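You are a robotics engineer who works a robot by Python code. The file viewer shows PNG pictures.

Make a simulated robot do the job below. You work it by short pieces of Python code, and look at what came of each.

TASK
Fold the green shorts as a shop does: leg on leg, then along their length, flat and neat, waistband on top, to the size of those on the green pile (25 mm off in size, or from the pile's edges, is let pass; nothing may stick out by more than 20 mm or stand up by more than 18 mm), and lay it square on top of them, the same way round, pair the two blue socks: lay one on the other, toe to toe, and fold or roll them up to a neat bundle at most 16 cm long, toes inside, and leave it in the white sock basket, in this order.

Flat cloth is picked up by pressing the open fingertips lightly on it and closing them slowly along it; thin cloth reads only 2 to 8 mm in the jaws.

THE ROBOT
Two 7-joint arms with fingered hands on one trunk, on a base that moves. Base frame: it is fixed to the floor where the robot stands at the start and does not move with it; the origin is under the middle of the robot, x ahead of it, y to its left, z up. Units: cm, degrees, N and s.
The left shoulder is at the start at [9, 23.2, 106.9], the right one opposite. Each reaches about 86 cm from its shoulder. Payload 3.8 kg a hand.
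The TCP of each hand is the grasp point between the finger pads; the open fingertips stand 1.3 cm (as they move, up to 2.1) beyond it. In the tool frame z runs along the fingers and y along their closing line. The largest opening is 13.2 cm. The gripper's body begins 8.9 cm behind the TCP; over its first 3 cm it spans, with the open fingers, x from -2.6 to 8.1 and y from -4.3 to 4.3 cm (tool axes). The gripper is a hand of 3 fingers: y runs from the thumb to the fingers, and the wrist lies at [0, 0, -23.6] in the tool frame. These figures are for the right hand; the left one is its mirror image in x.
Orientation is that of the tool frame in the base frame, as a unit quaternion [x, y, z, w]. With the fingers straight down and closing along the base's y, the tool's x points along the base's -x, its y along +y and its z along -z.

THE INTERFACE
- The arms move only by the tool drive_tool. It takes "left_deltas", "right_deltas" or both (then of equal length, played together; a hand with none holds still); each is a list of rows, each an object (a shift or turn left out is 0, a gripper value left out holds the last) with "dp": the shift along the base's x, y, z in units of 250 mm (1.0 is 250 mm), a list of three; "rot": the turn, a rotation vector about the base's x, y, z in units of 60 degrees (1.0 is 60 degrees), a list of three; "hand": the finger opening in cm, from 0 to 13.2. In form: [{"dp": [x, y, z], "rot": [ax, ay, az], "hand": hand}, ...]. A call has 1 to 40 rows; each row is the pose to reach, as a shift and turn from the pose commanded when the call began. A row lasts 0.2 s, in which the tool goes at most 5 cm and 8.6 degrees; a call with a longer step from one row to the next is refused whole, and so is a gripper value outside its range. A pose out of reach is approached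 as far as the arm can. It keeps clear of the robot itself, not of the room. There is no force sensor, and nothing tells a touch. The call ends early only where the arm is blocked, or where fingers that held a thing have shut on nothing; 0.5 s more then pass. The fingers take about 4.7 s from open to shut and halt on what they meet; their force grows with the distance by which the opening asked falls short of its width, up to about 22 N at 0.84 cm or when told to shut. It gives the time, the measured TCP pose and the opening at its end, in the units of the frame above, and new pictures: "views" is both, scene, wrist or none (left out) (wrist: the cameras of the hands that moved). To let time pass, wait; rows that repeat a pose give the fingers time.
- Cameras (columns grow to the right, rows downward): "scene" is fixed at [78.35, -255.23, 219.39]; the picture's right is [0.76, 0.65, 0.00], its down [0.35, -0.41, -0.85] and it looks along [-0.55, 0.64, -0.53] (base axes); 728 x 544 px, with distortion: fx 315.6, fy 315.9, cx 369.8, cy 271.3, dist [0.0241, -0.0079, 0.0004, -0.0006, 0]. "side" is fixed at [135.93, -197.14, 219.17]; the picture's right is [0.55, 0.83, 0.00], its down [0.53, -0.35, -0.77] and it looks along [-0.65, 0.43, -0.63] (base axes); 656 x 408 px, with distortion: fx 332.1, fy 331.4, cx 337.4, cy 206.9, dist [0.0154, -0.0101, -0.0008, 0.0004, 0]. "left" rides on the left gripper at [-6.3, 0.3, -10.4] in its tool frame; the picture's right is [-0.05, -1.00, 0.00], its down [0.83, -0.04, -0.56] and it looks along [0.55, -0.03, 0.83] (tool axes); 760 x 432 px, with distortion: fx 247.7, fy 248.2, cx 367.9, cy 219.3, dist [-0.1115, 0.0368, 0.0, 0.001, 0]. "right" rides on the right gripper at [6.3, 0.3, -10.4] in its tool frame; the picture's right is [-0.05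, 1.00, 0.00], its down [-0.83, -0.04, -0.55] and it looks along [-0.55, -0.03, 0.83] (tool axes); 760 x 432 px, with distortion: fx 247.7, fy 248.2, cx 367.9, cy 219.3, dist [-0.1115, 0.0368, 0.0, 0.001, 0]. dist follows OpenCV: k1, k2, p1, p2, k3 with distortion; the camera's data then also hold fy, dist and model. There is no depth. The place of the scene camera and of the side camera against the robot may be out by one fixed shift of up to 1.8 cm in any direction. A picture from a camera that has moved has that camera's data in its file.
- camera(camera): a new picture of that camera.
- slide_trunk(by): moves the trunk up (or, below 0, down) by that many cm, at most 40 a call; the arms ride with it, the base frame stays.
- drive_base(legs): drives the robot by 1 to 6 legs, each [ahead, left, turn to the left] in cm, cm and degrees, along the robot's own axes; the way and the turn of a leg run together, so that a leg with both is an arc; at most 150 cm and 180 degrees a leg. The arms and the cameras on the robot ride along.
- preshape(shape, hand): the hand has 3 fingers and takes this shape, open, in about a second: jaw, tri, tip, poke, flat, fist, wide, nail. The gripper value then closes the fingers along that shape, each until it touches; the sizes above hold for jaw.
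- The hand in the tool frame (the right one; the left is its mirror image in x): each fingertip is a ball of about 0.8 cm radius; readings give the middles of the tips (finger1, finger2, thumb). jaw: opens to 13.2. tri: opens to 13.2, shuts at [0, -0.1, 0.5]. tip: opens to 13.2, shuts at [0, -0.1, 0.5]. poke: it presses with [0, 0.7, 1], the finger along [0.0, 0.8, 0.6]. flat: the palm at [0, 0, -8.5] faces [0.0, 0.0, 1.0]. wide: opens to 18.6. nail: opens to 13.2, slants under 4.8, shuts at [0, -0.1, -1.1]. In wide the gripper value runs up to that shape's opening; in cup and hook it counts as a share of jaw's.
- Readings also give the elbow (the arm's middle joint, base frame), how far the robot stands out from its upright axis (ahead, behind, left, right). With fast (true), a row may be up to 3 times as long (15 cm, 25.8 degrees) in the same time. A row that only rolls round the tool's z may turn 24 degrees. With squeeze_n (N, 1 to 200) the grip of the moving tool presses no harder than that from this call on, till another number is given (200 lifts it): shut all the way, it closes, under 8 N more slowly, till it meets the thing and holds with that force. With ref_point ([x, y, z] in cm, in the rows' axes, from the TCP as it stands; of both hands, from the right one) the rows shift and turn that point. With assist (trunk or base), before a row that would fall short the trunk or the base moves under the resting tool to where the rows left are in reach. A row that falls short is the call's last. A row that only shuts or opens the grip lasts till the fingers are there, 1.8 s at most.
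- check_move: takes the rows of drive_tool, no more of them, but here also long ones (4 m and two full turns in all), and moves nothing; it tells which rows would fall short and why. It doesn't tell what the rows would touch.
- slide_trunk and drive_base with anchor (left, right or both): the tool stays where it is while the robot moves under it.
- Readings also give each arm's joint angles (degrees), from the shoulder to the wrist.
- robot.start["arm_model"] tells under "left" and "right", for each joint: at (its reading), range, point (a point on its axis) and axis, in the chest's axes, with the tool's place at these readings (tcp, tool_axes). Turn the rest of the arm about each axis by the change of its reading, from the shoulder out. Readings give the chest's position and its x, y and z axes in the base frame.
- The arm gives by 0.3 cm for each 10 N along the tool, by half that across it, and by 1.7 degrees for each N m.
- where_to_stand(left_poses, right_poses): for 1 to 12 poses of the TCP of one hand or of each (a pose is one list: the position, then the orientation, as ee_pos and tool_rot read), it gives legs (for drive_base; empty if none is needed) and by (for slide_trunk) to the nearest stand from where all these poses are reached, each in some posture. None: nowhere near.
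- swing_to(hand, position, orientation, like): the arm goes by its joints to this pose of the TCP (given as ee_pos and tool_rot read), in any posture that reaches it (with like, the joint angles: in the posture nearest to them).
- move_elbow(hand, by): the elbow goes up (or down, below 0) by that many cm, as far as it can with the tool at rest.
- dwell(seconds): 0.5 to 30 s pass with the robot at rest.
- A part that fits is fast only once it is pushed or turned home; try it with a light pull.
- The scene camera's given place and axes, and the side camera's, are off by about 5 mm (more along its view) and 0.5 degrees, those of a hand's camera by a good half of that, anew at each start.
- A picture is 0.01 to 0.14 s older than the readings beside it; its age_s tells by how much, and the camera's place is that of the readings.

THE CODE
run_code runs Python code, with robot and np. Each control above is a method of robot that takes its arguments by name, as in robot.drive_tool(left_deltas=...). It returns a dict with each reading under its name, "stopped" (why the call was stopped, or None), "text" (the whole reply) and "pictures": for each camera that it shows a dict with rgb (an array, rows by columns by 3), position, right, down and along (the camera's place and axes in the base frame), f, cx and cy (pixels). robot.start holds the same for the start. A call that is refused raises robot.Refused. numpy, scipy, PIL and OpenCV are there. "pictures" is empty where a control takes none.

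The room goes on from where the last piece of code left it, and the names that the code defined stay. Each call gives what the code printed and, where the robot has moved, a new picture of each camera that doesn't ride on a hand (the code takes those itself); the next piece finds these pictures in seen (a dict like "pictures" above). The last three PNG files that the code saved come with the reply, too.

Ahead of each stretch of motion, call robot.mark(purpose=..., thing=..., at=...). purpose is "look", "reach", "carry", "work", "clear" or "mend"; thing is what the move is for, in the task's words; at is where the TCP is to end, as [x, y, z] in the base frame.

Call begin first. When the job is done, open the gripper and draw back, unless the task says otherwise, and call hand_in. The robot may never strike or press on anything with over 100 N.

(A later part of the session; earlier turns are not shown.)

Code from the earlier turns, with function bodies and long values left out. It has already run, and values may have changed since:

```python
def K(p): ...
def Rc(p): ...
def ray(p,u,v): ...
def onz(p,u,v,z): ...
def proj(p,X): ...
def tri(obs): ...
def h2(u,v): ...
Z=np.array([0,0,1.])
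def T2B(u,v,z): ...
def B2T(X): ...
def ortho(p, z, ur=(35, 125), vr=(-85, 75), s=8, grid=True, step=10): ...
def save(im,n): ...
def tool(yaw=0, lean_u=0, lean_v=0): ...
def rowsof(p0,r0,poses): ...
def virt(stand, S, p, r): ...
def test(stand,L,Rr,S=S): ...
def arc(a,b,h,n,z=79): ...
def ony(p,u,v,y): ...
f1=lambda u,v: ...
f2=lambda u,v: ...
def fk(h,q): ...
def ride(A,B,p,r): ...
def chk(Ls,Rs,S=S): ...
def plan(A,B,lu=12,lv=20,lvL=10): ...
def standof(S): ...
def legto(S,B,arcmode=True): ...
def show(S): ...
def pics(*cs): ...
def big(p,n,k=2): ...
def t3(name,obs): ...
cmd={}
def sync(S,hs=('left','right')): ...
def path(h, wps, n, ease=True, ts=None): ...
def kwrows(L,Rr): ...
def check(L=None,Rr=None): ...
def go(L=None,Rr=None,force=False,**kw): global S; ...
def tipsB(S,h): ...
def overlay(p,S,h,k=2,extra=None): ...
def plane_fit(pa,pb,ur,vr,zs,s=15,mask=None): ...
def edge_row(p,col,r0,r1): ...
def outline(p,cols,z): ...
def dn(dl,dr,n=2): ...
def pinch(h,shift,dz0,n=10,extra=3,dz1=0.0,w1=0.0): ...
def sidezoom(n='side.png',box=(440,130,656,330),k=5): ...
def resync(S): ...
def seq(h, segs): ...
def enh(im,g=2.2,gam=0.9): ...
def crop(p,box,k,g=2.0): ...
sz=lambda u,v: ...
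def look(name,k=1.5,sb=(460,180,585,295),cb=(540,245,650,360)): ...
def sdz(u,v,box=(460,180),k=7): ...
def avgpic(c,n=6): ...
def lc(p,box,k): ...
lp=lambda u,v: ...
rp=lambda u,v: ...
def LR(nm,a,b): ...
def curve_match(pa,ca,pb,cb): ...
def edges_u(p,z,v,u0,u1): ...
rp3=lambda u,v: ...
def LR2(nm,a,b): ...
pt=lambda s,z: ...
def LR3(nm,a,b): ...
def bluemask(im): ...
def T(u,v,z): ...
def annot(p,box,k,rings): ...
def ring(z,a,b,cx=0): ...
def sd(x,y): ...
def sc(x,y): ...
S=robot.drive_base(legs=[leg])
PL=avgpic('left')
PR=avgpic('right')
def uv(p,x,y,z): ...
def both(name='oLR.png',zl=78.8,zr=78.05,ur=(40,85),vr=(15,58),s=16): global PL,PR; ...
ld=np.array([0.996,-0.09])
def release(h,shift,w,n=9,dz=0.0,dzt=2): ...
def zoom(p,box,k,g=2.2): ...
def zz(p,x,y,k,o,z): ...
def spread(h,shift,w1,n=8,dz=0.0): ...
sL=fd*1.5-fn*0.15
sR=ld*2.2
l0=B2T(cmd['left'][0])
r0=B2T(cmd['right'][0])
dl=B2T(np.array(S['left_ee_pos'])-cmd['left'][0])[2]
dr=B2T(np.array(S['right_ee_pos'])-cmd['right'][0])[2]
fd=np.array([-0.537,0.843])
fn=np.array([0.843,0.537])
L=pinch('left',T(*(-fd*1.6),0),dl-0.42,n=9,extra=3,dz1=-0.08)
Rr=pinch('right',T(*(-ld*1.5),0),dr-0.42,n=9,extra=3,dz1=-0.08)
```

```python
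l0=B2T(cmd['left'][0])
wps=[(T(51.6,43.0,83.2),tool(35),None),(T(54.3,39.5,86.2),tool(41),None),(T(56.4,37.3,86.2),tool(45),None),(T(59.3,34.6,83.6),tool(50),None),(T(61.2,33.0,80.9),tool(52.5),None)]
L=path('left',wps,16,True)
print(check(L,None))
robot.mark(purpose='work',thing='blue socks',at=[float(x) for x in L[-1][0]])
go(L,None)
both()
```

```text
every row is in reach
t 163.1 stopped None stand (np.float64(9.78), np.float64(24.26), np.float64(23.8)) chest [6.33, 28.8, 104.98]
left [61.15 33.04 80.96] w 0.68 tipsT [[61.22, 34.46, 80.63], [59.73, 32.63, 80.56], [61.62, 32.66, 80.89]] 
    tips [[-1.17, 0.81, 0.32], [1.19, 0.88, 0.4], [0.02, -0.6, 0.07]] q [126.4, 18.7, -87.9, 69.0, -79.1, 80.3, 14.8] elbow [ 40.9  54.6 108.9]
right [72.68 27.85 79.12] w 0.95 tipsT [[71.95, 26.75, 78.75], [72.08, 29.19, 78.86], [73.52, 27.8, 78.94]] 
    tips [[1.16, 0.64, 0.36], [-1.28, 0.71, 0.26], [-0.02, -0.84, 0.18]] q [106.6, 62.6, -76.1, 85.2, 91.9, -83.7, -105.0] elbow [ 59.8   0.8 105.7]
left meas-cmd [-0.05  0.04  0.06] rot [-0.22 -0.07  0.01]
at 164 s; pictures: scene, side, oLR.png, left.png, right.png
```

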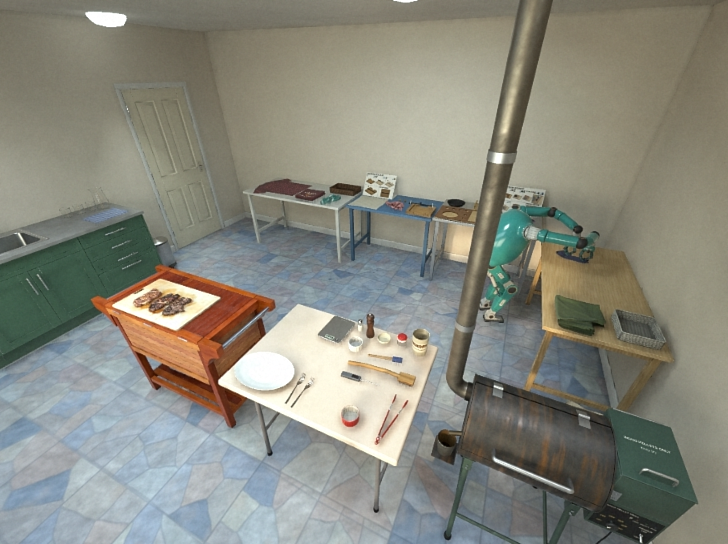

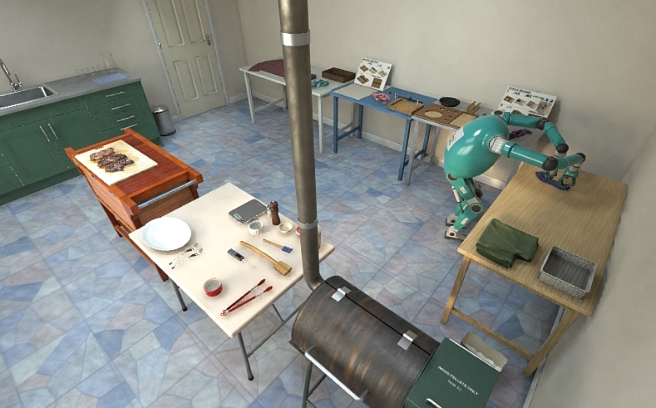

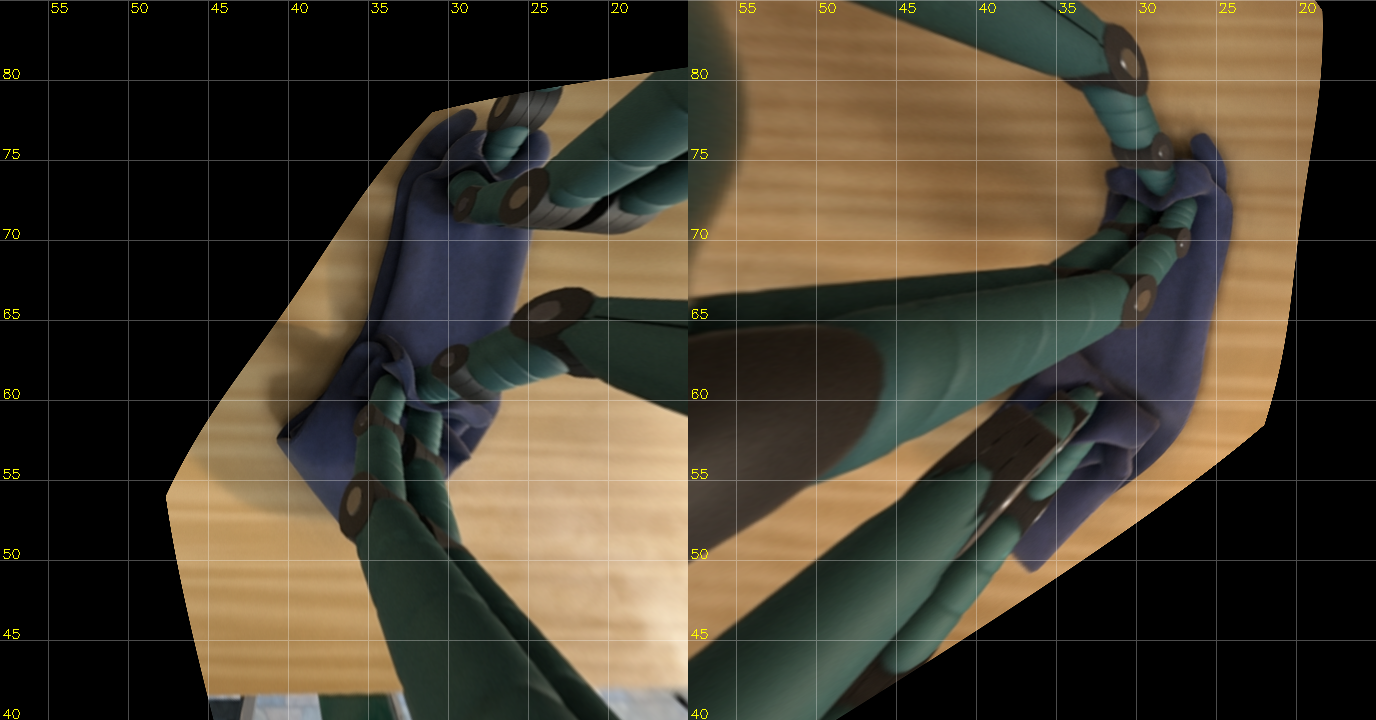

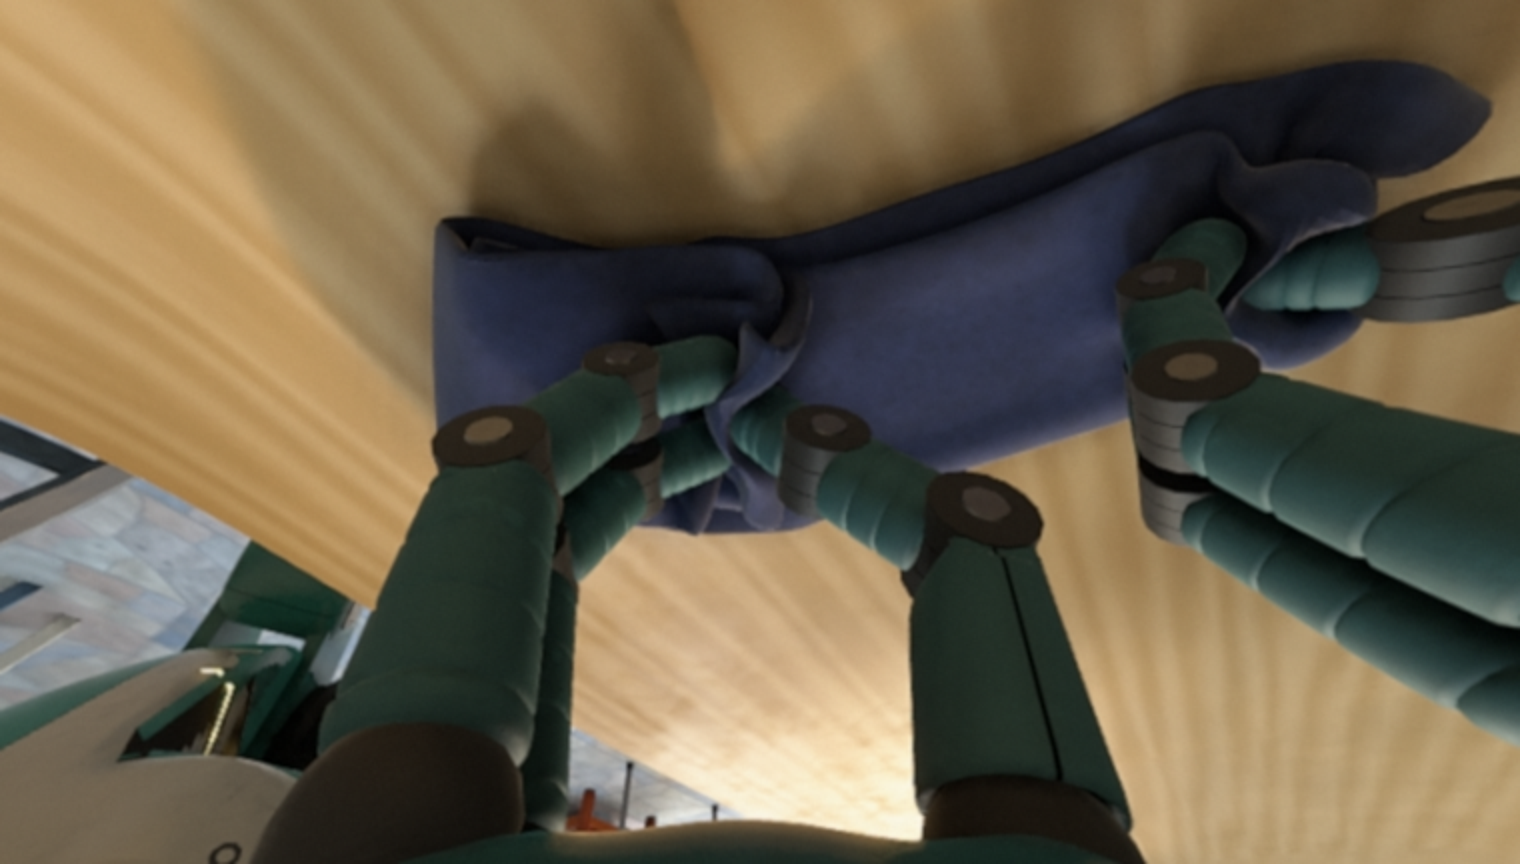

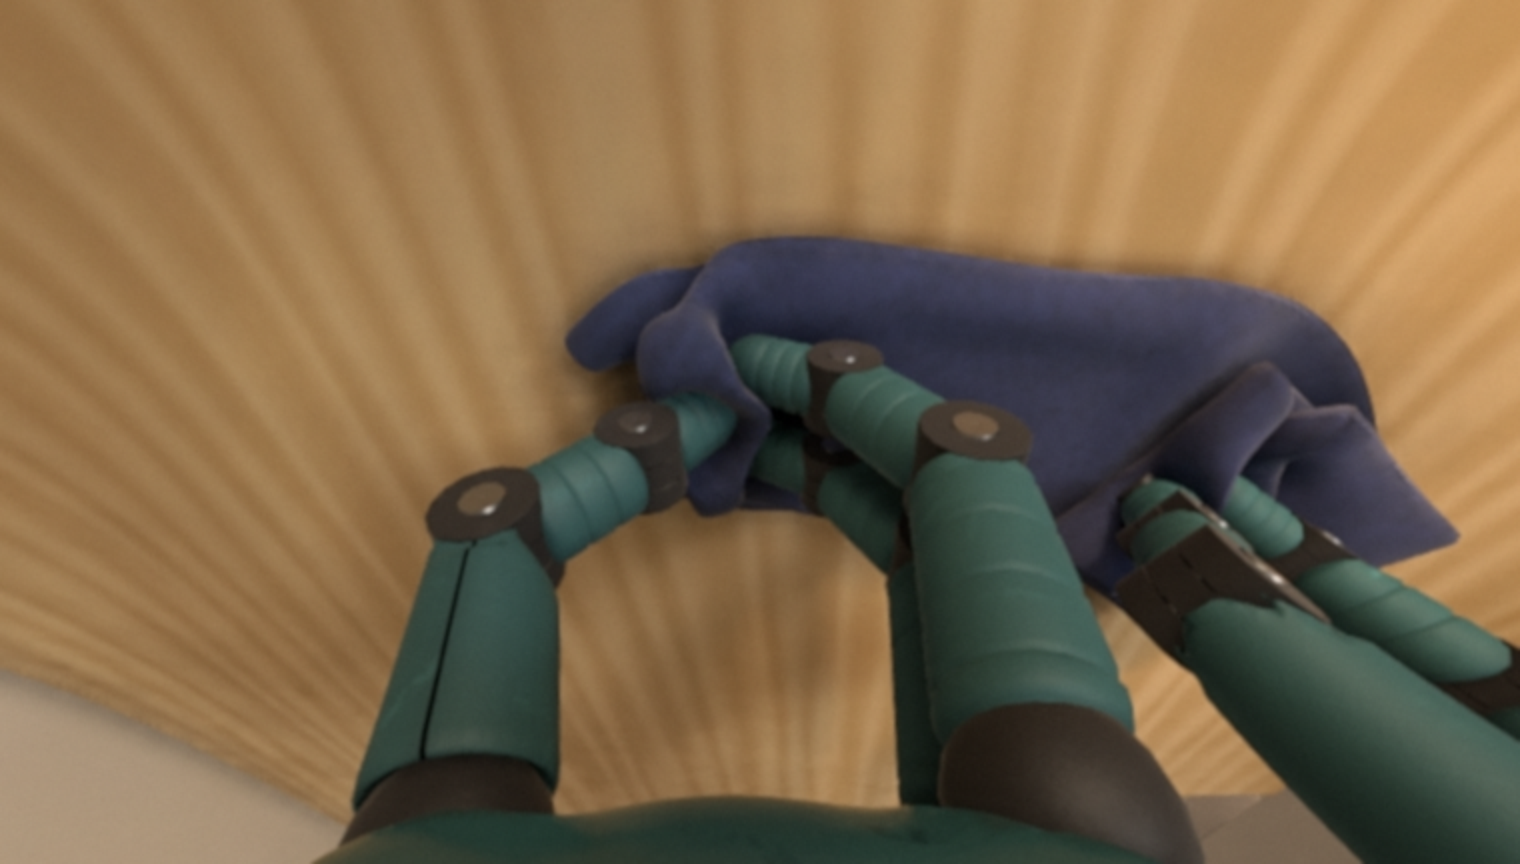

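```python
cd=np.array([0.795,-0.607])
L=release('left',T(*(cd*0.75),0),2.4,5,-0.35)
keep=[cmd['left'][0].copy(),cmd['left'][1],cmd['left'][2]]
cmd['left']=[L[-1][0],L[-1][1],2.4]
e=B2T(L[-1][0])
L+=path('left',[(T(e[0],e[1],84.0),tool(52.5),2.4),(T(57.5,37.5,89.5),tool(55),2.4),(T(48.5,47.5,92),tool(62),2.4)],13,True,[0.3,0.6,1.0])
cmd['left']=keep
print(check(L,None))
robot.mark(purpose='clear',thing='blue socks',at=[float(x) for x in L[-1][0]])
go(L,None)
both(zl=79.0,zr=78.25)
```

```text
every row is in reach
t 167.8 stopped None stand (np.float64(9.78), np.float64(24.26), np.float64(23.8)) chest [6.34, 28.8, 105.0]
left [48.54 47.5  91.99] w 2.51 tipsT [[47.37, 49.5, 91.46], [46.12, 47.47, 91.51], [50.3, 46.53, 91.58]] 
    tips [[-1.2, 1.98, 0.52], [1.18, 2.12, 0.48], [0.03, -2.01, 0.42]] q [131.9, 56.2, -82.4, 109.7, -71.6, 86.3, 29.5] elbow [ 30.2  71.3 116.5]
right [72.68 27.84 79.12] w 0.95 tipsT [[71.95, 26.74, 78.75], [72.08, 29.17, 78.87], [73.36, 27.8, 78.99]] 
    tips [[1.16, 0.64, 0.36], [-1.28, 0.71, 0.26], [-0.02, -0.68, 0.13]] q [106.5, 62.6, -76.1, 85.2, 91.9, -83.6, -105.0] elbow [ 59.8   0.8 105.8]
left meas-cmd [ 0.04  0.   -0.01] rot [-0.21 -0.09 -0.23]
at 168 s; pictures: scene, side, oLR.png, left.png, right.png
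```

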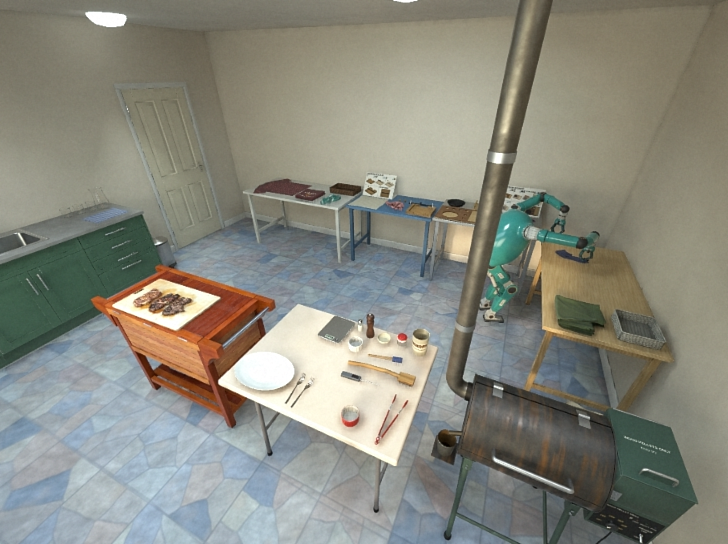

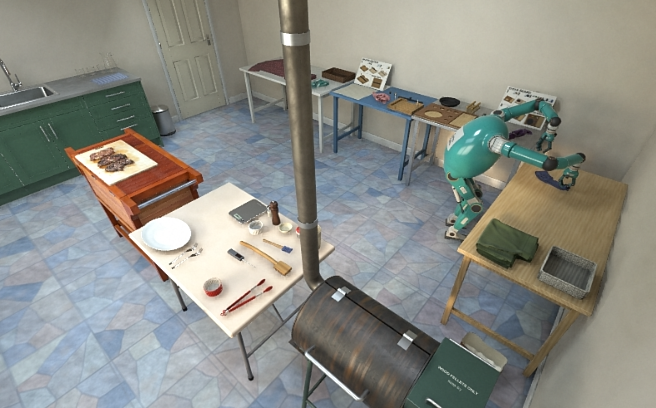

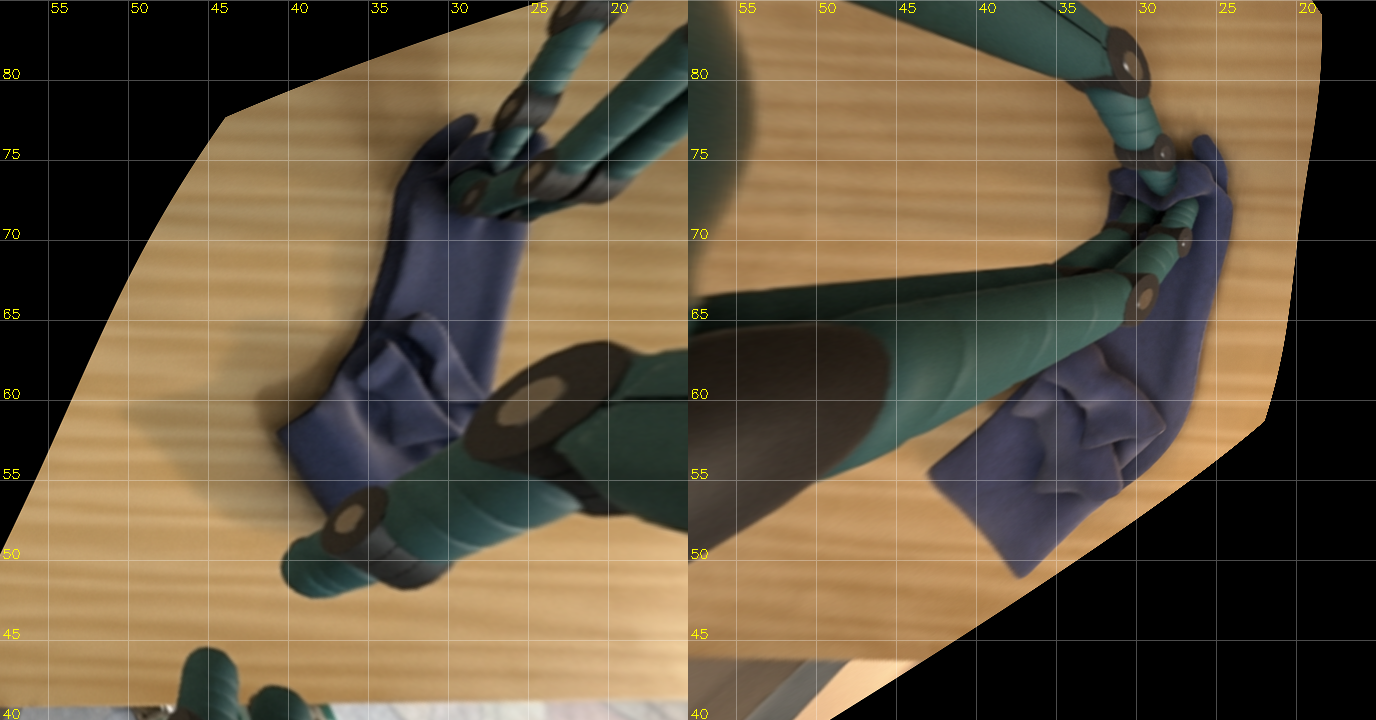

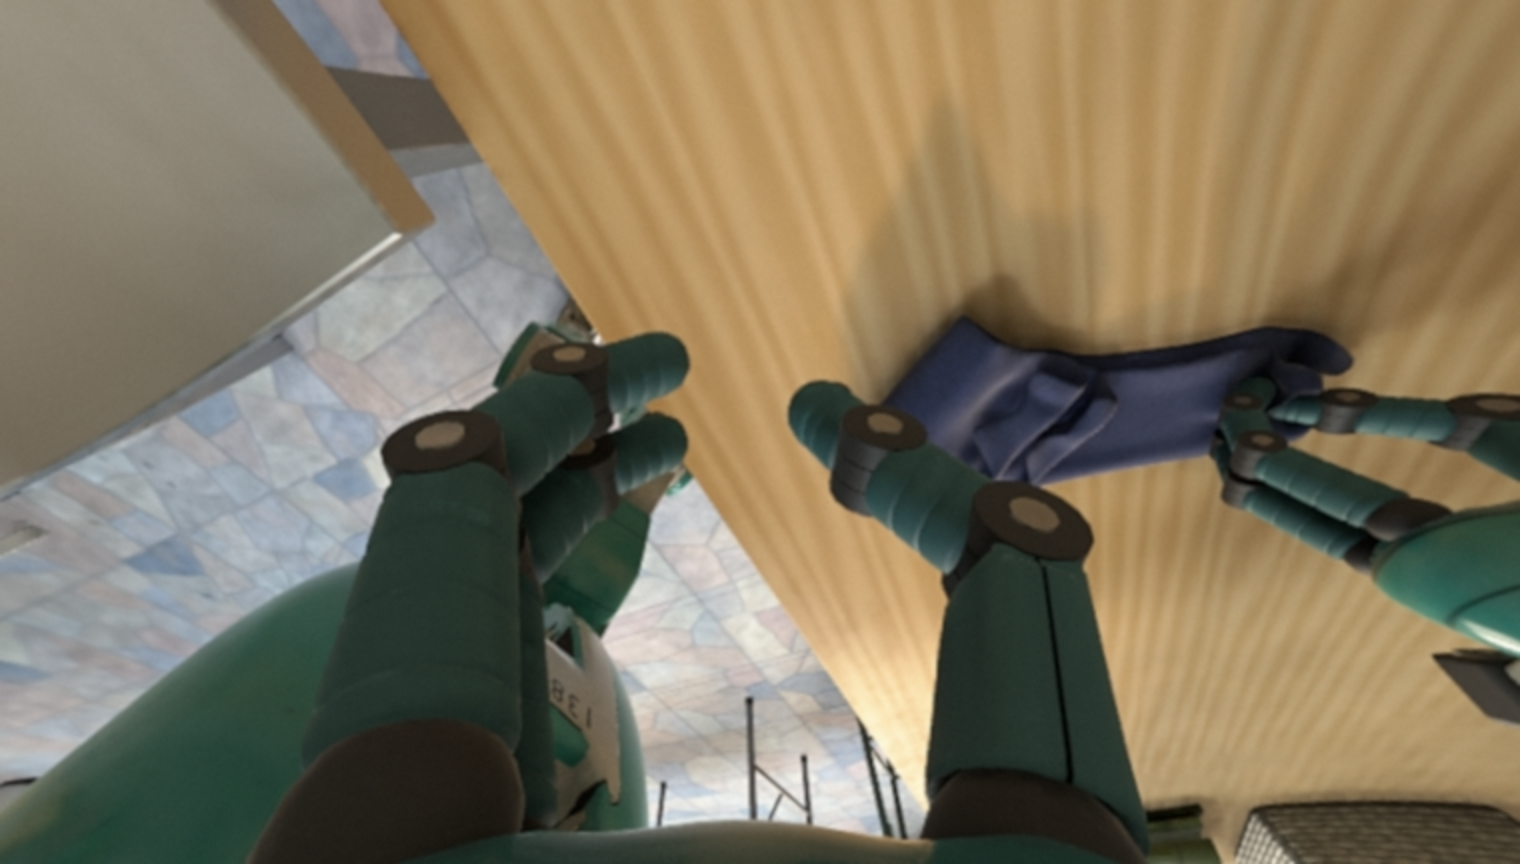

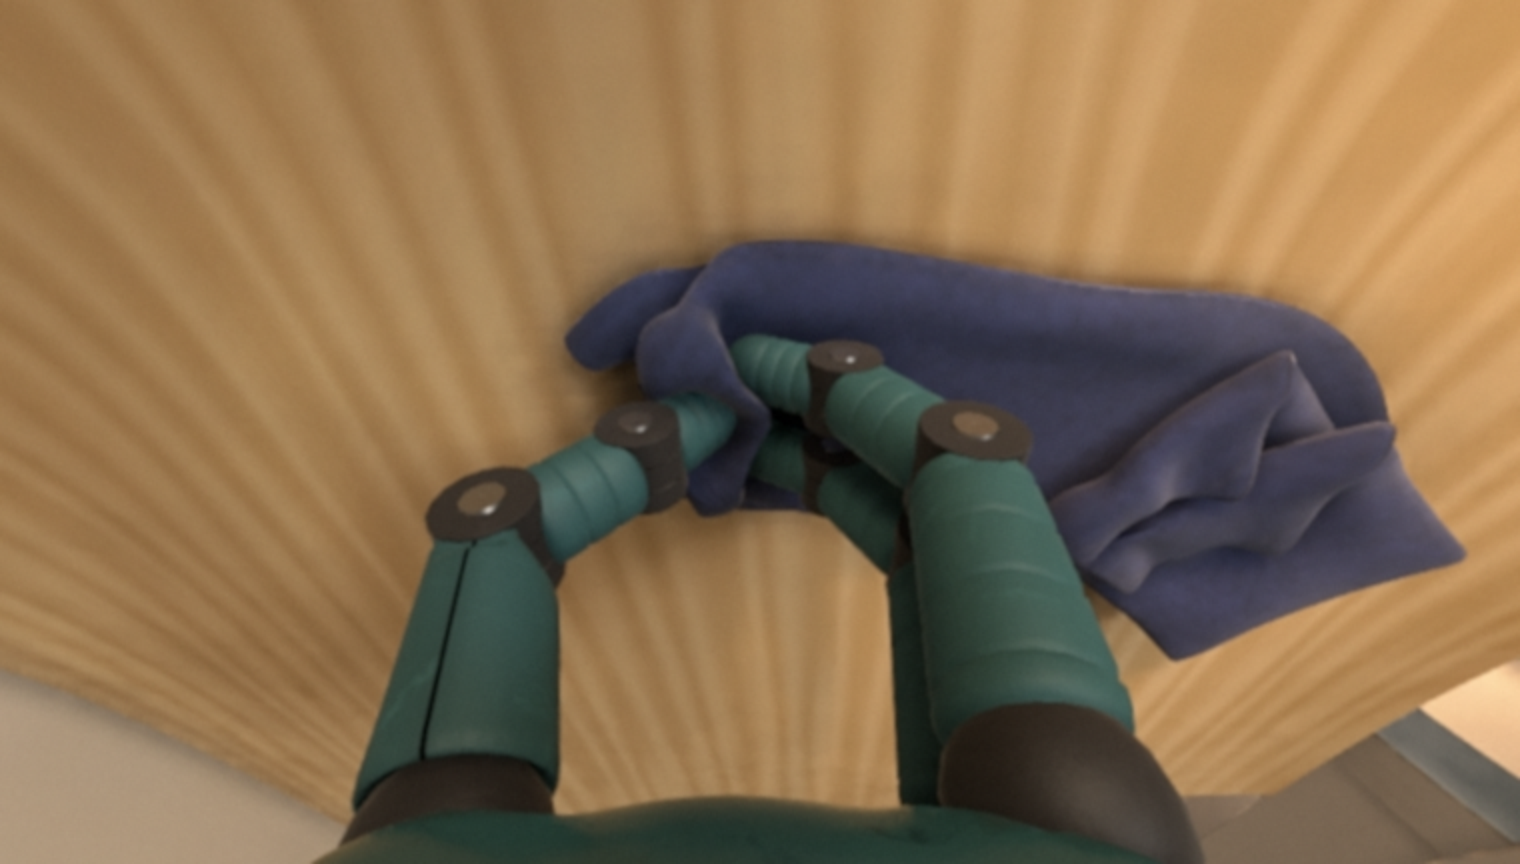

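```python
def shifted(p,d):
    q=dict(p);q['position']=np.array(p['position'])-T(*d);return q
PLs=shifted(PL,(0.0,0.7,0.75))
feat=dict(fold_in=((963,317),(1177,658)),Atip_in=((1030,378),(1133,590)),Atip_out=((975,436),(1283,550)),Btip_in=((1100,371),(1088,565)),Btip_out=((1050,437),(1248,495)),Bsh_out=((1035,482),(1290,352)),Bsh_in=((1116,402),(1052,502)))
for n,(a,b) in feat.items():
    X,res=tri([(PLs,*h2(*a)),(PR,*h2(*b))]);print(n,B2T(X).round(2),res)
save(zoom(PL,(420,140,700,260),5,2.2),'zl.png')
save(zoom(PR,(490,130,750,345),5,2.2),'zr.png')
```

```text
fold_in [57.51 40.51 79.51] [0.16, 0.16]
Atip_in [60.42 35.87 79.45] [0.14, 0.14]
Atip_out [56.9  33.96 79.96] [0.16, 0.16]
Btip_in [63.27 34.42 79.7 ] [0.64, 0.64]
Btip_out [60.25 31.51 80.19] [0.66, 0.66]
Bsh_out [59.73 27.77 79.22] [0.31, 0.31]
Bsh_in [64.53 31.82 79.29] [0.34, 0.34]
at 168 s; pictures: zl.png, zr.png
```

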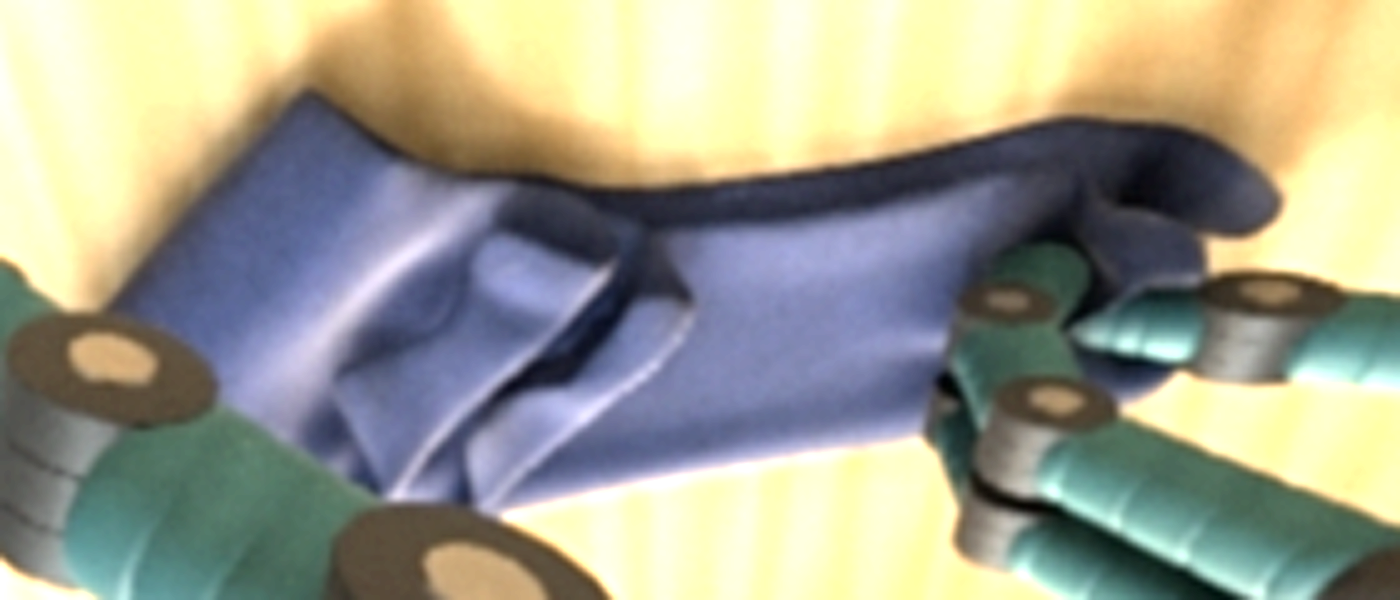

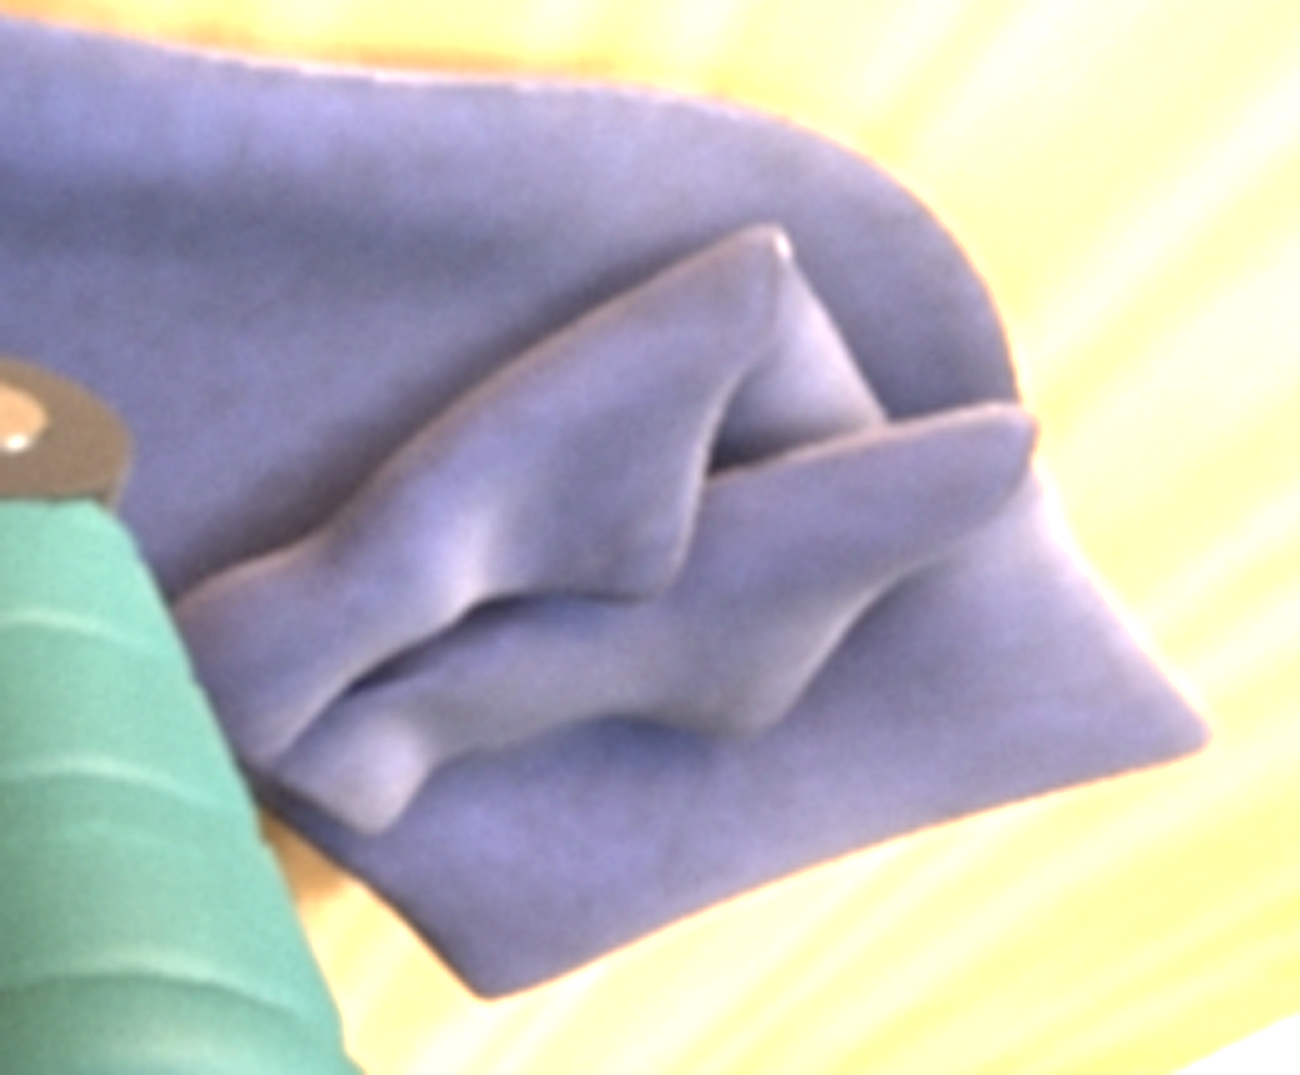

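```python
wps=[(T(70.3,28.3,82.7),tool(82),None),(T(66.0,29.3,86.2),tool(71),None),(T(63.3,30.5,86.7),tool(63),None),(T(60.7,32.5,85.8),tool(54),None),(T(58.7,34.1,83.4),tool(47),None),(T(57.7,35.0,80.9),tool(43),None)]
Rr=path('right',wps,18,True)
print(check(None,Rr))
robot.mark(purpose='work',thing='blue socks',at=[float(x) for x in Rr[-1][0]])
go(None,Rr)
both(zl=79.3,zr=78.55,ur=(42,76),vr=(18,50),s=22)
```

```text
every row is in reach
t 171.8 stopped None stand (np.float64(9.78), np.float64(24.26), np.float64(23.8)) chest [6.34, 28.76, 105.16]
left [48.52 47.51 91.98] w 2.51 tipsT [[47.34, 49.5, 91.45], [46.09, 47.47, 91.5], [50.27, 46.53, 91.56]] 
    tips [[-1.2, 1.98, 0.52], [1.18, 2.12, 0.48], [0.03, -2.01, 0.42]] q [131.7, 56.1, -82.6, 109.8, -71.7, 86.2, 29.5] elbow [ 30.2  71.3 116.6]
right [57.67 35.01 80.91] w 0.84 tipsT [[56.39, 34.68, 80.55], [58.12, 36.4, 80.65], [58.15, 34.53, 80.78]] 
    tips [[1.16, 0.64, 0.36], [-1.28, 0.71, 0.26], [-0.02, -0.68, 0.13]] q [111.7, 55.6, -77.6, 107.6, 91.6, -84.9, -32.6] elbow [ 60.2   5.3 107.1]
right meas-cmd [-0.03  0.01  0.01] rot [0.   0.   0.19]
at 172 s; pictures: scene, side, oLR.png, left.png, right.png
```

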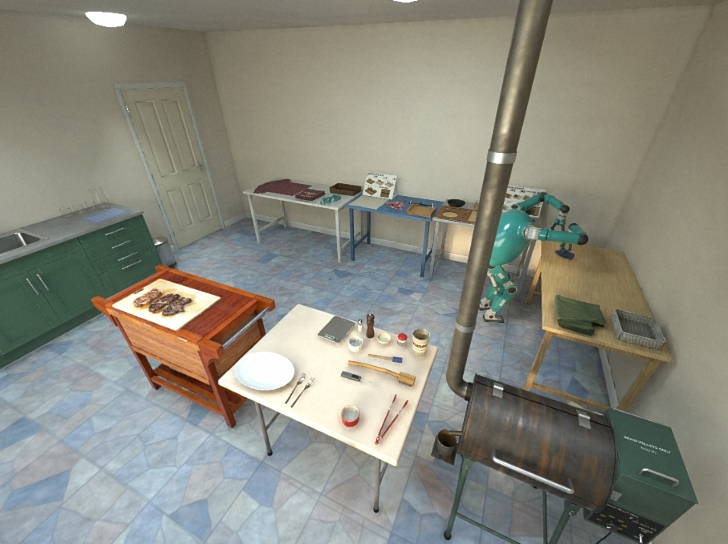

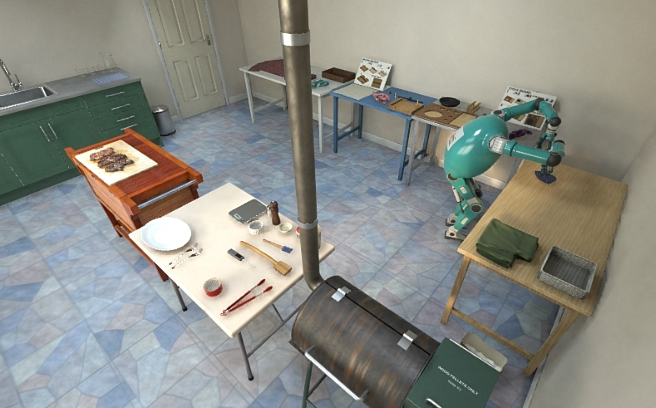

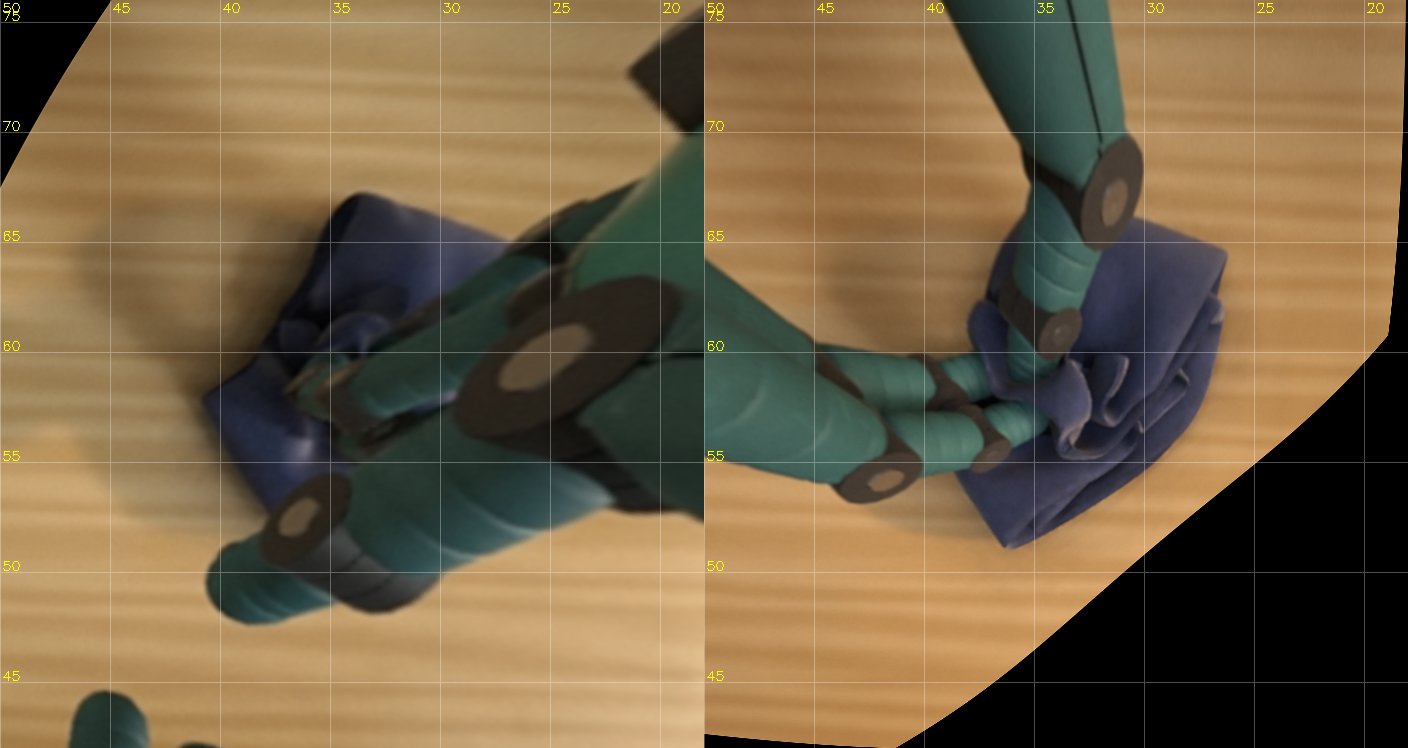

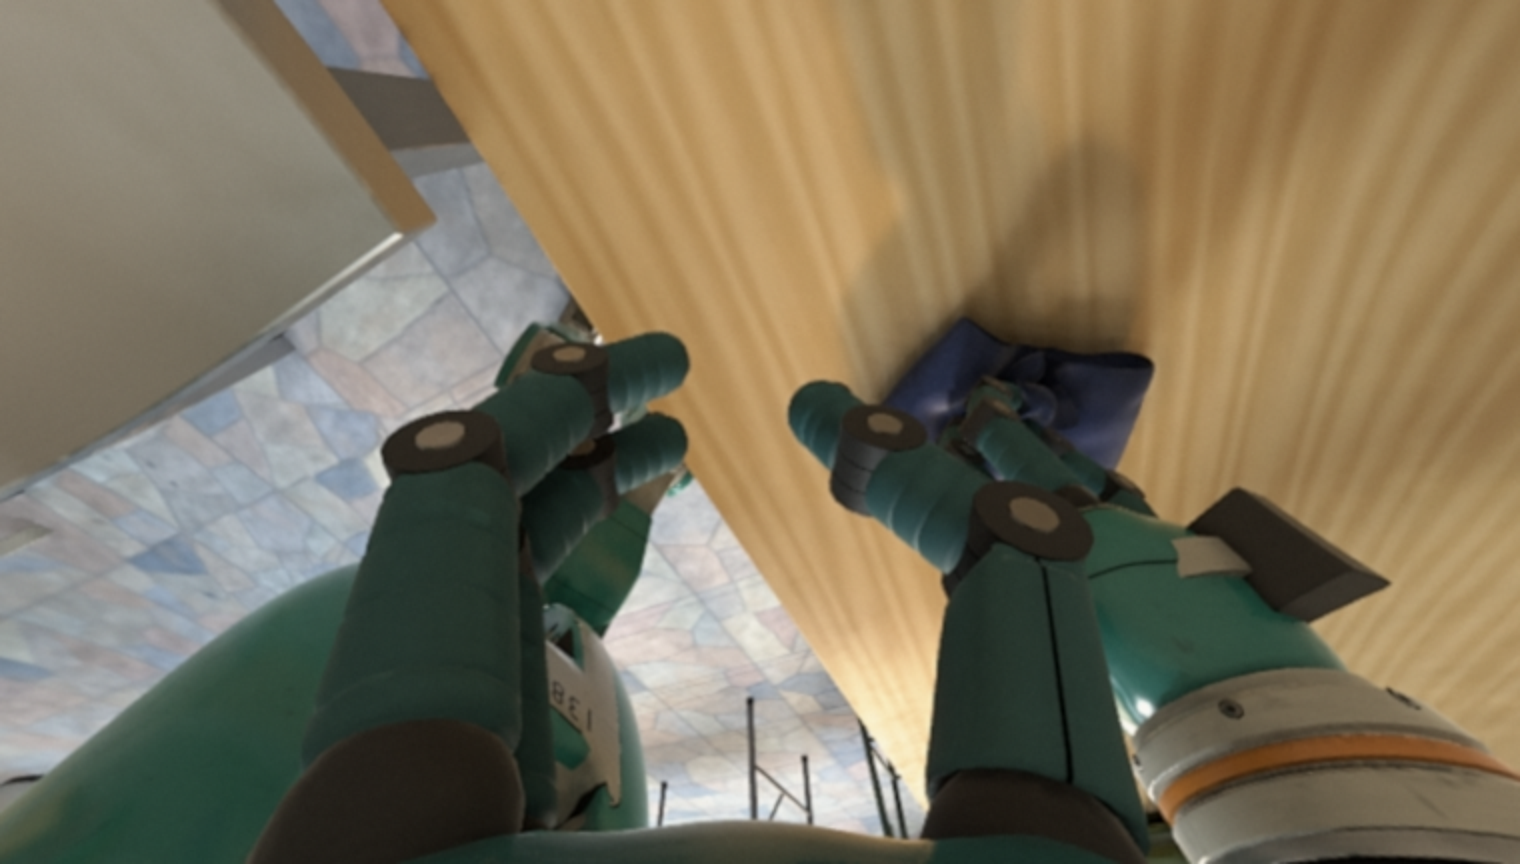

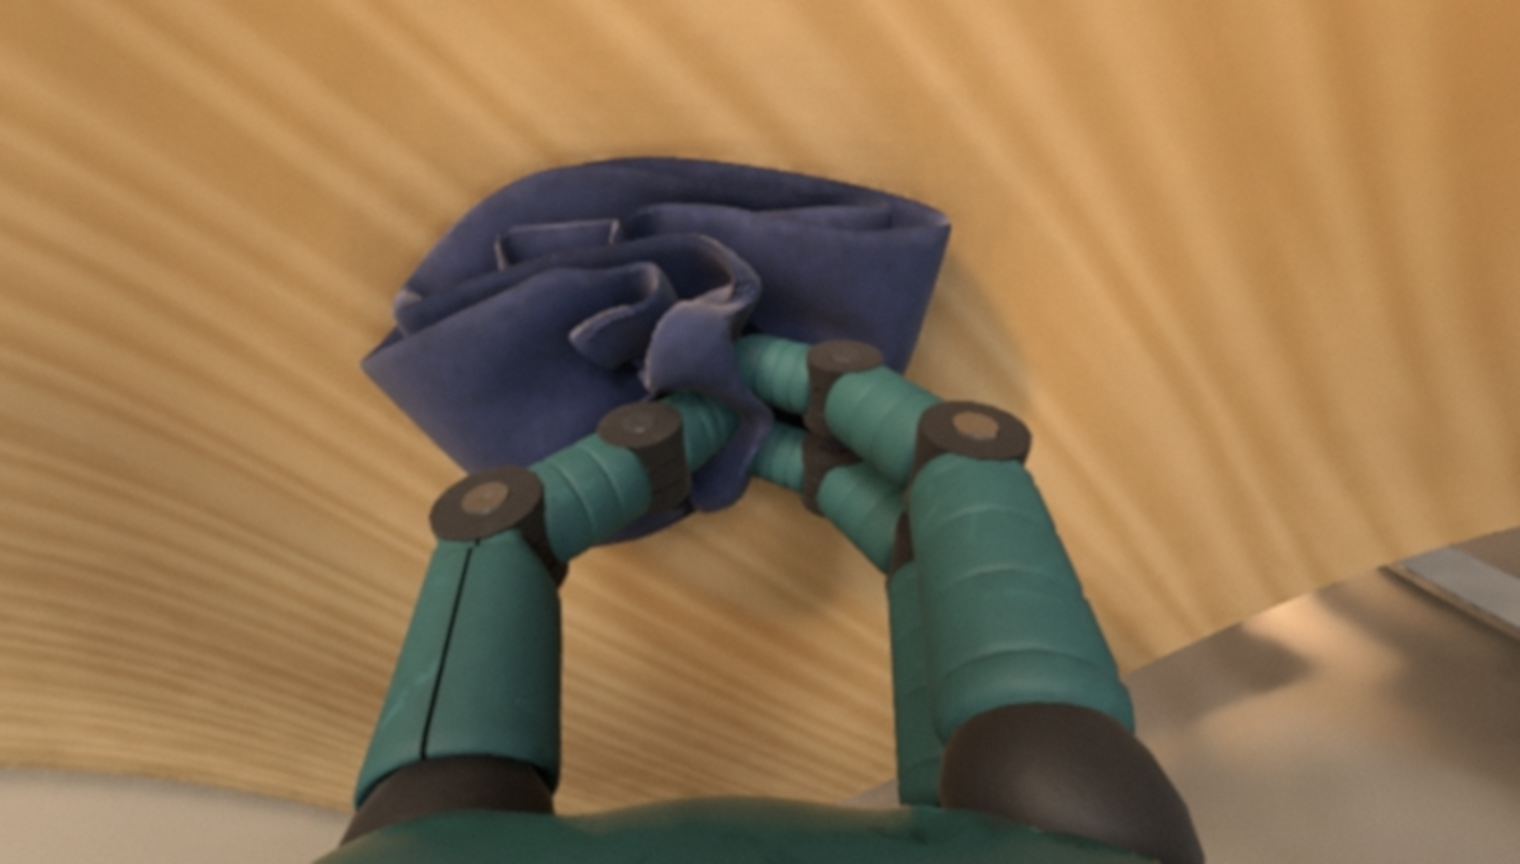

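```python
wps=[(T(57.2,35.8,82.3),tool(39),None),(T(56.4,36.8,82.0),tool(35.5),None),(T(56.1,37.2,80.8),tool(34),None)]
Rr=path('right',wps,7,True)
print(check(None,Rr))
robot.mark(purpose='work',thing='blue socks',at=[float(x) for x in Rr[-1][0]])
go(None,Rr)
both(zl=79.8,zr=79.05,ur=(42,76),vr=(18,50),s=22)
```

```text
every row is in reach
t 173.5 stopped None stand (np.float64(9.78), np.float64(24.26), np.float64(23.8)) chest [6.34, 28.76, 105.16]
left [48.53 47.51 91.99] w 2.51 tipsT [[47.35, 49.5, 91.46], [46.1, 47.47, 91.51], [50.28, 46.53, 91.57]] 
    tips [[-1.2, 1.98, 0.52], [1.18, 2.12, 0.48], [0.03, -2.01, 0.42]] q [131.7, 56.1, -82.6, 109.8, -71.7, 86.2, 29.5] elbow [ 30.2  71.3 116.6]
right [56.18 37.11 80.82] w 0.84 tipsT [[54.87, 36.99, 80.46], [56.84, 38.28, 80.49], [56.58, 36.56, 80.69]] 
    tips [[1.16, 0.64, 0.36], [-1.2, 0.6, 0.33], [-0.02, -0.68, 0.13]] q [112.4, 51.5, -77.5, 106.4, 91.2, -85.5, -20.7] elbow [ 60.2   7.6 106.8]
right meas-cmd [ 0.08 -0.09  0.02] rot [-0.11 -0.02  0.27]
at 174 s; pictures: scene, side, oLR.png, left.png, right.png
```

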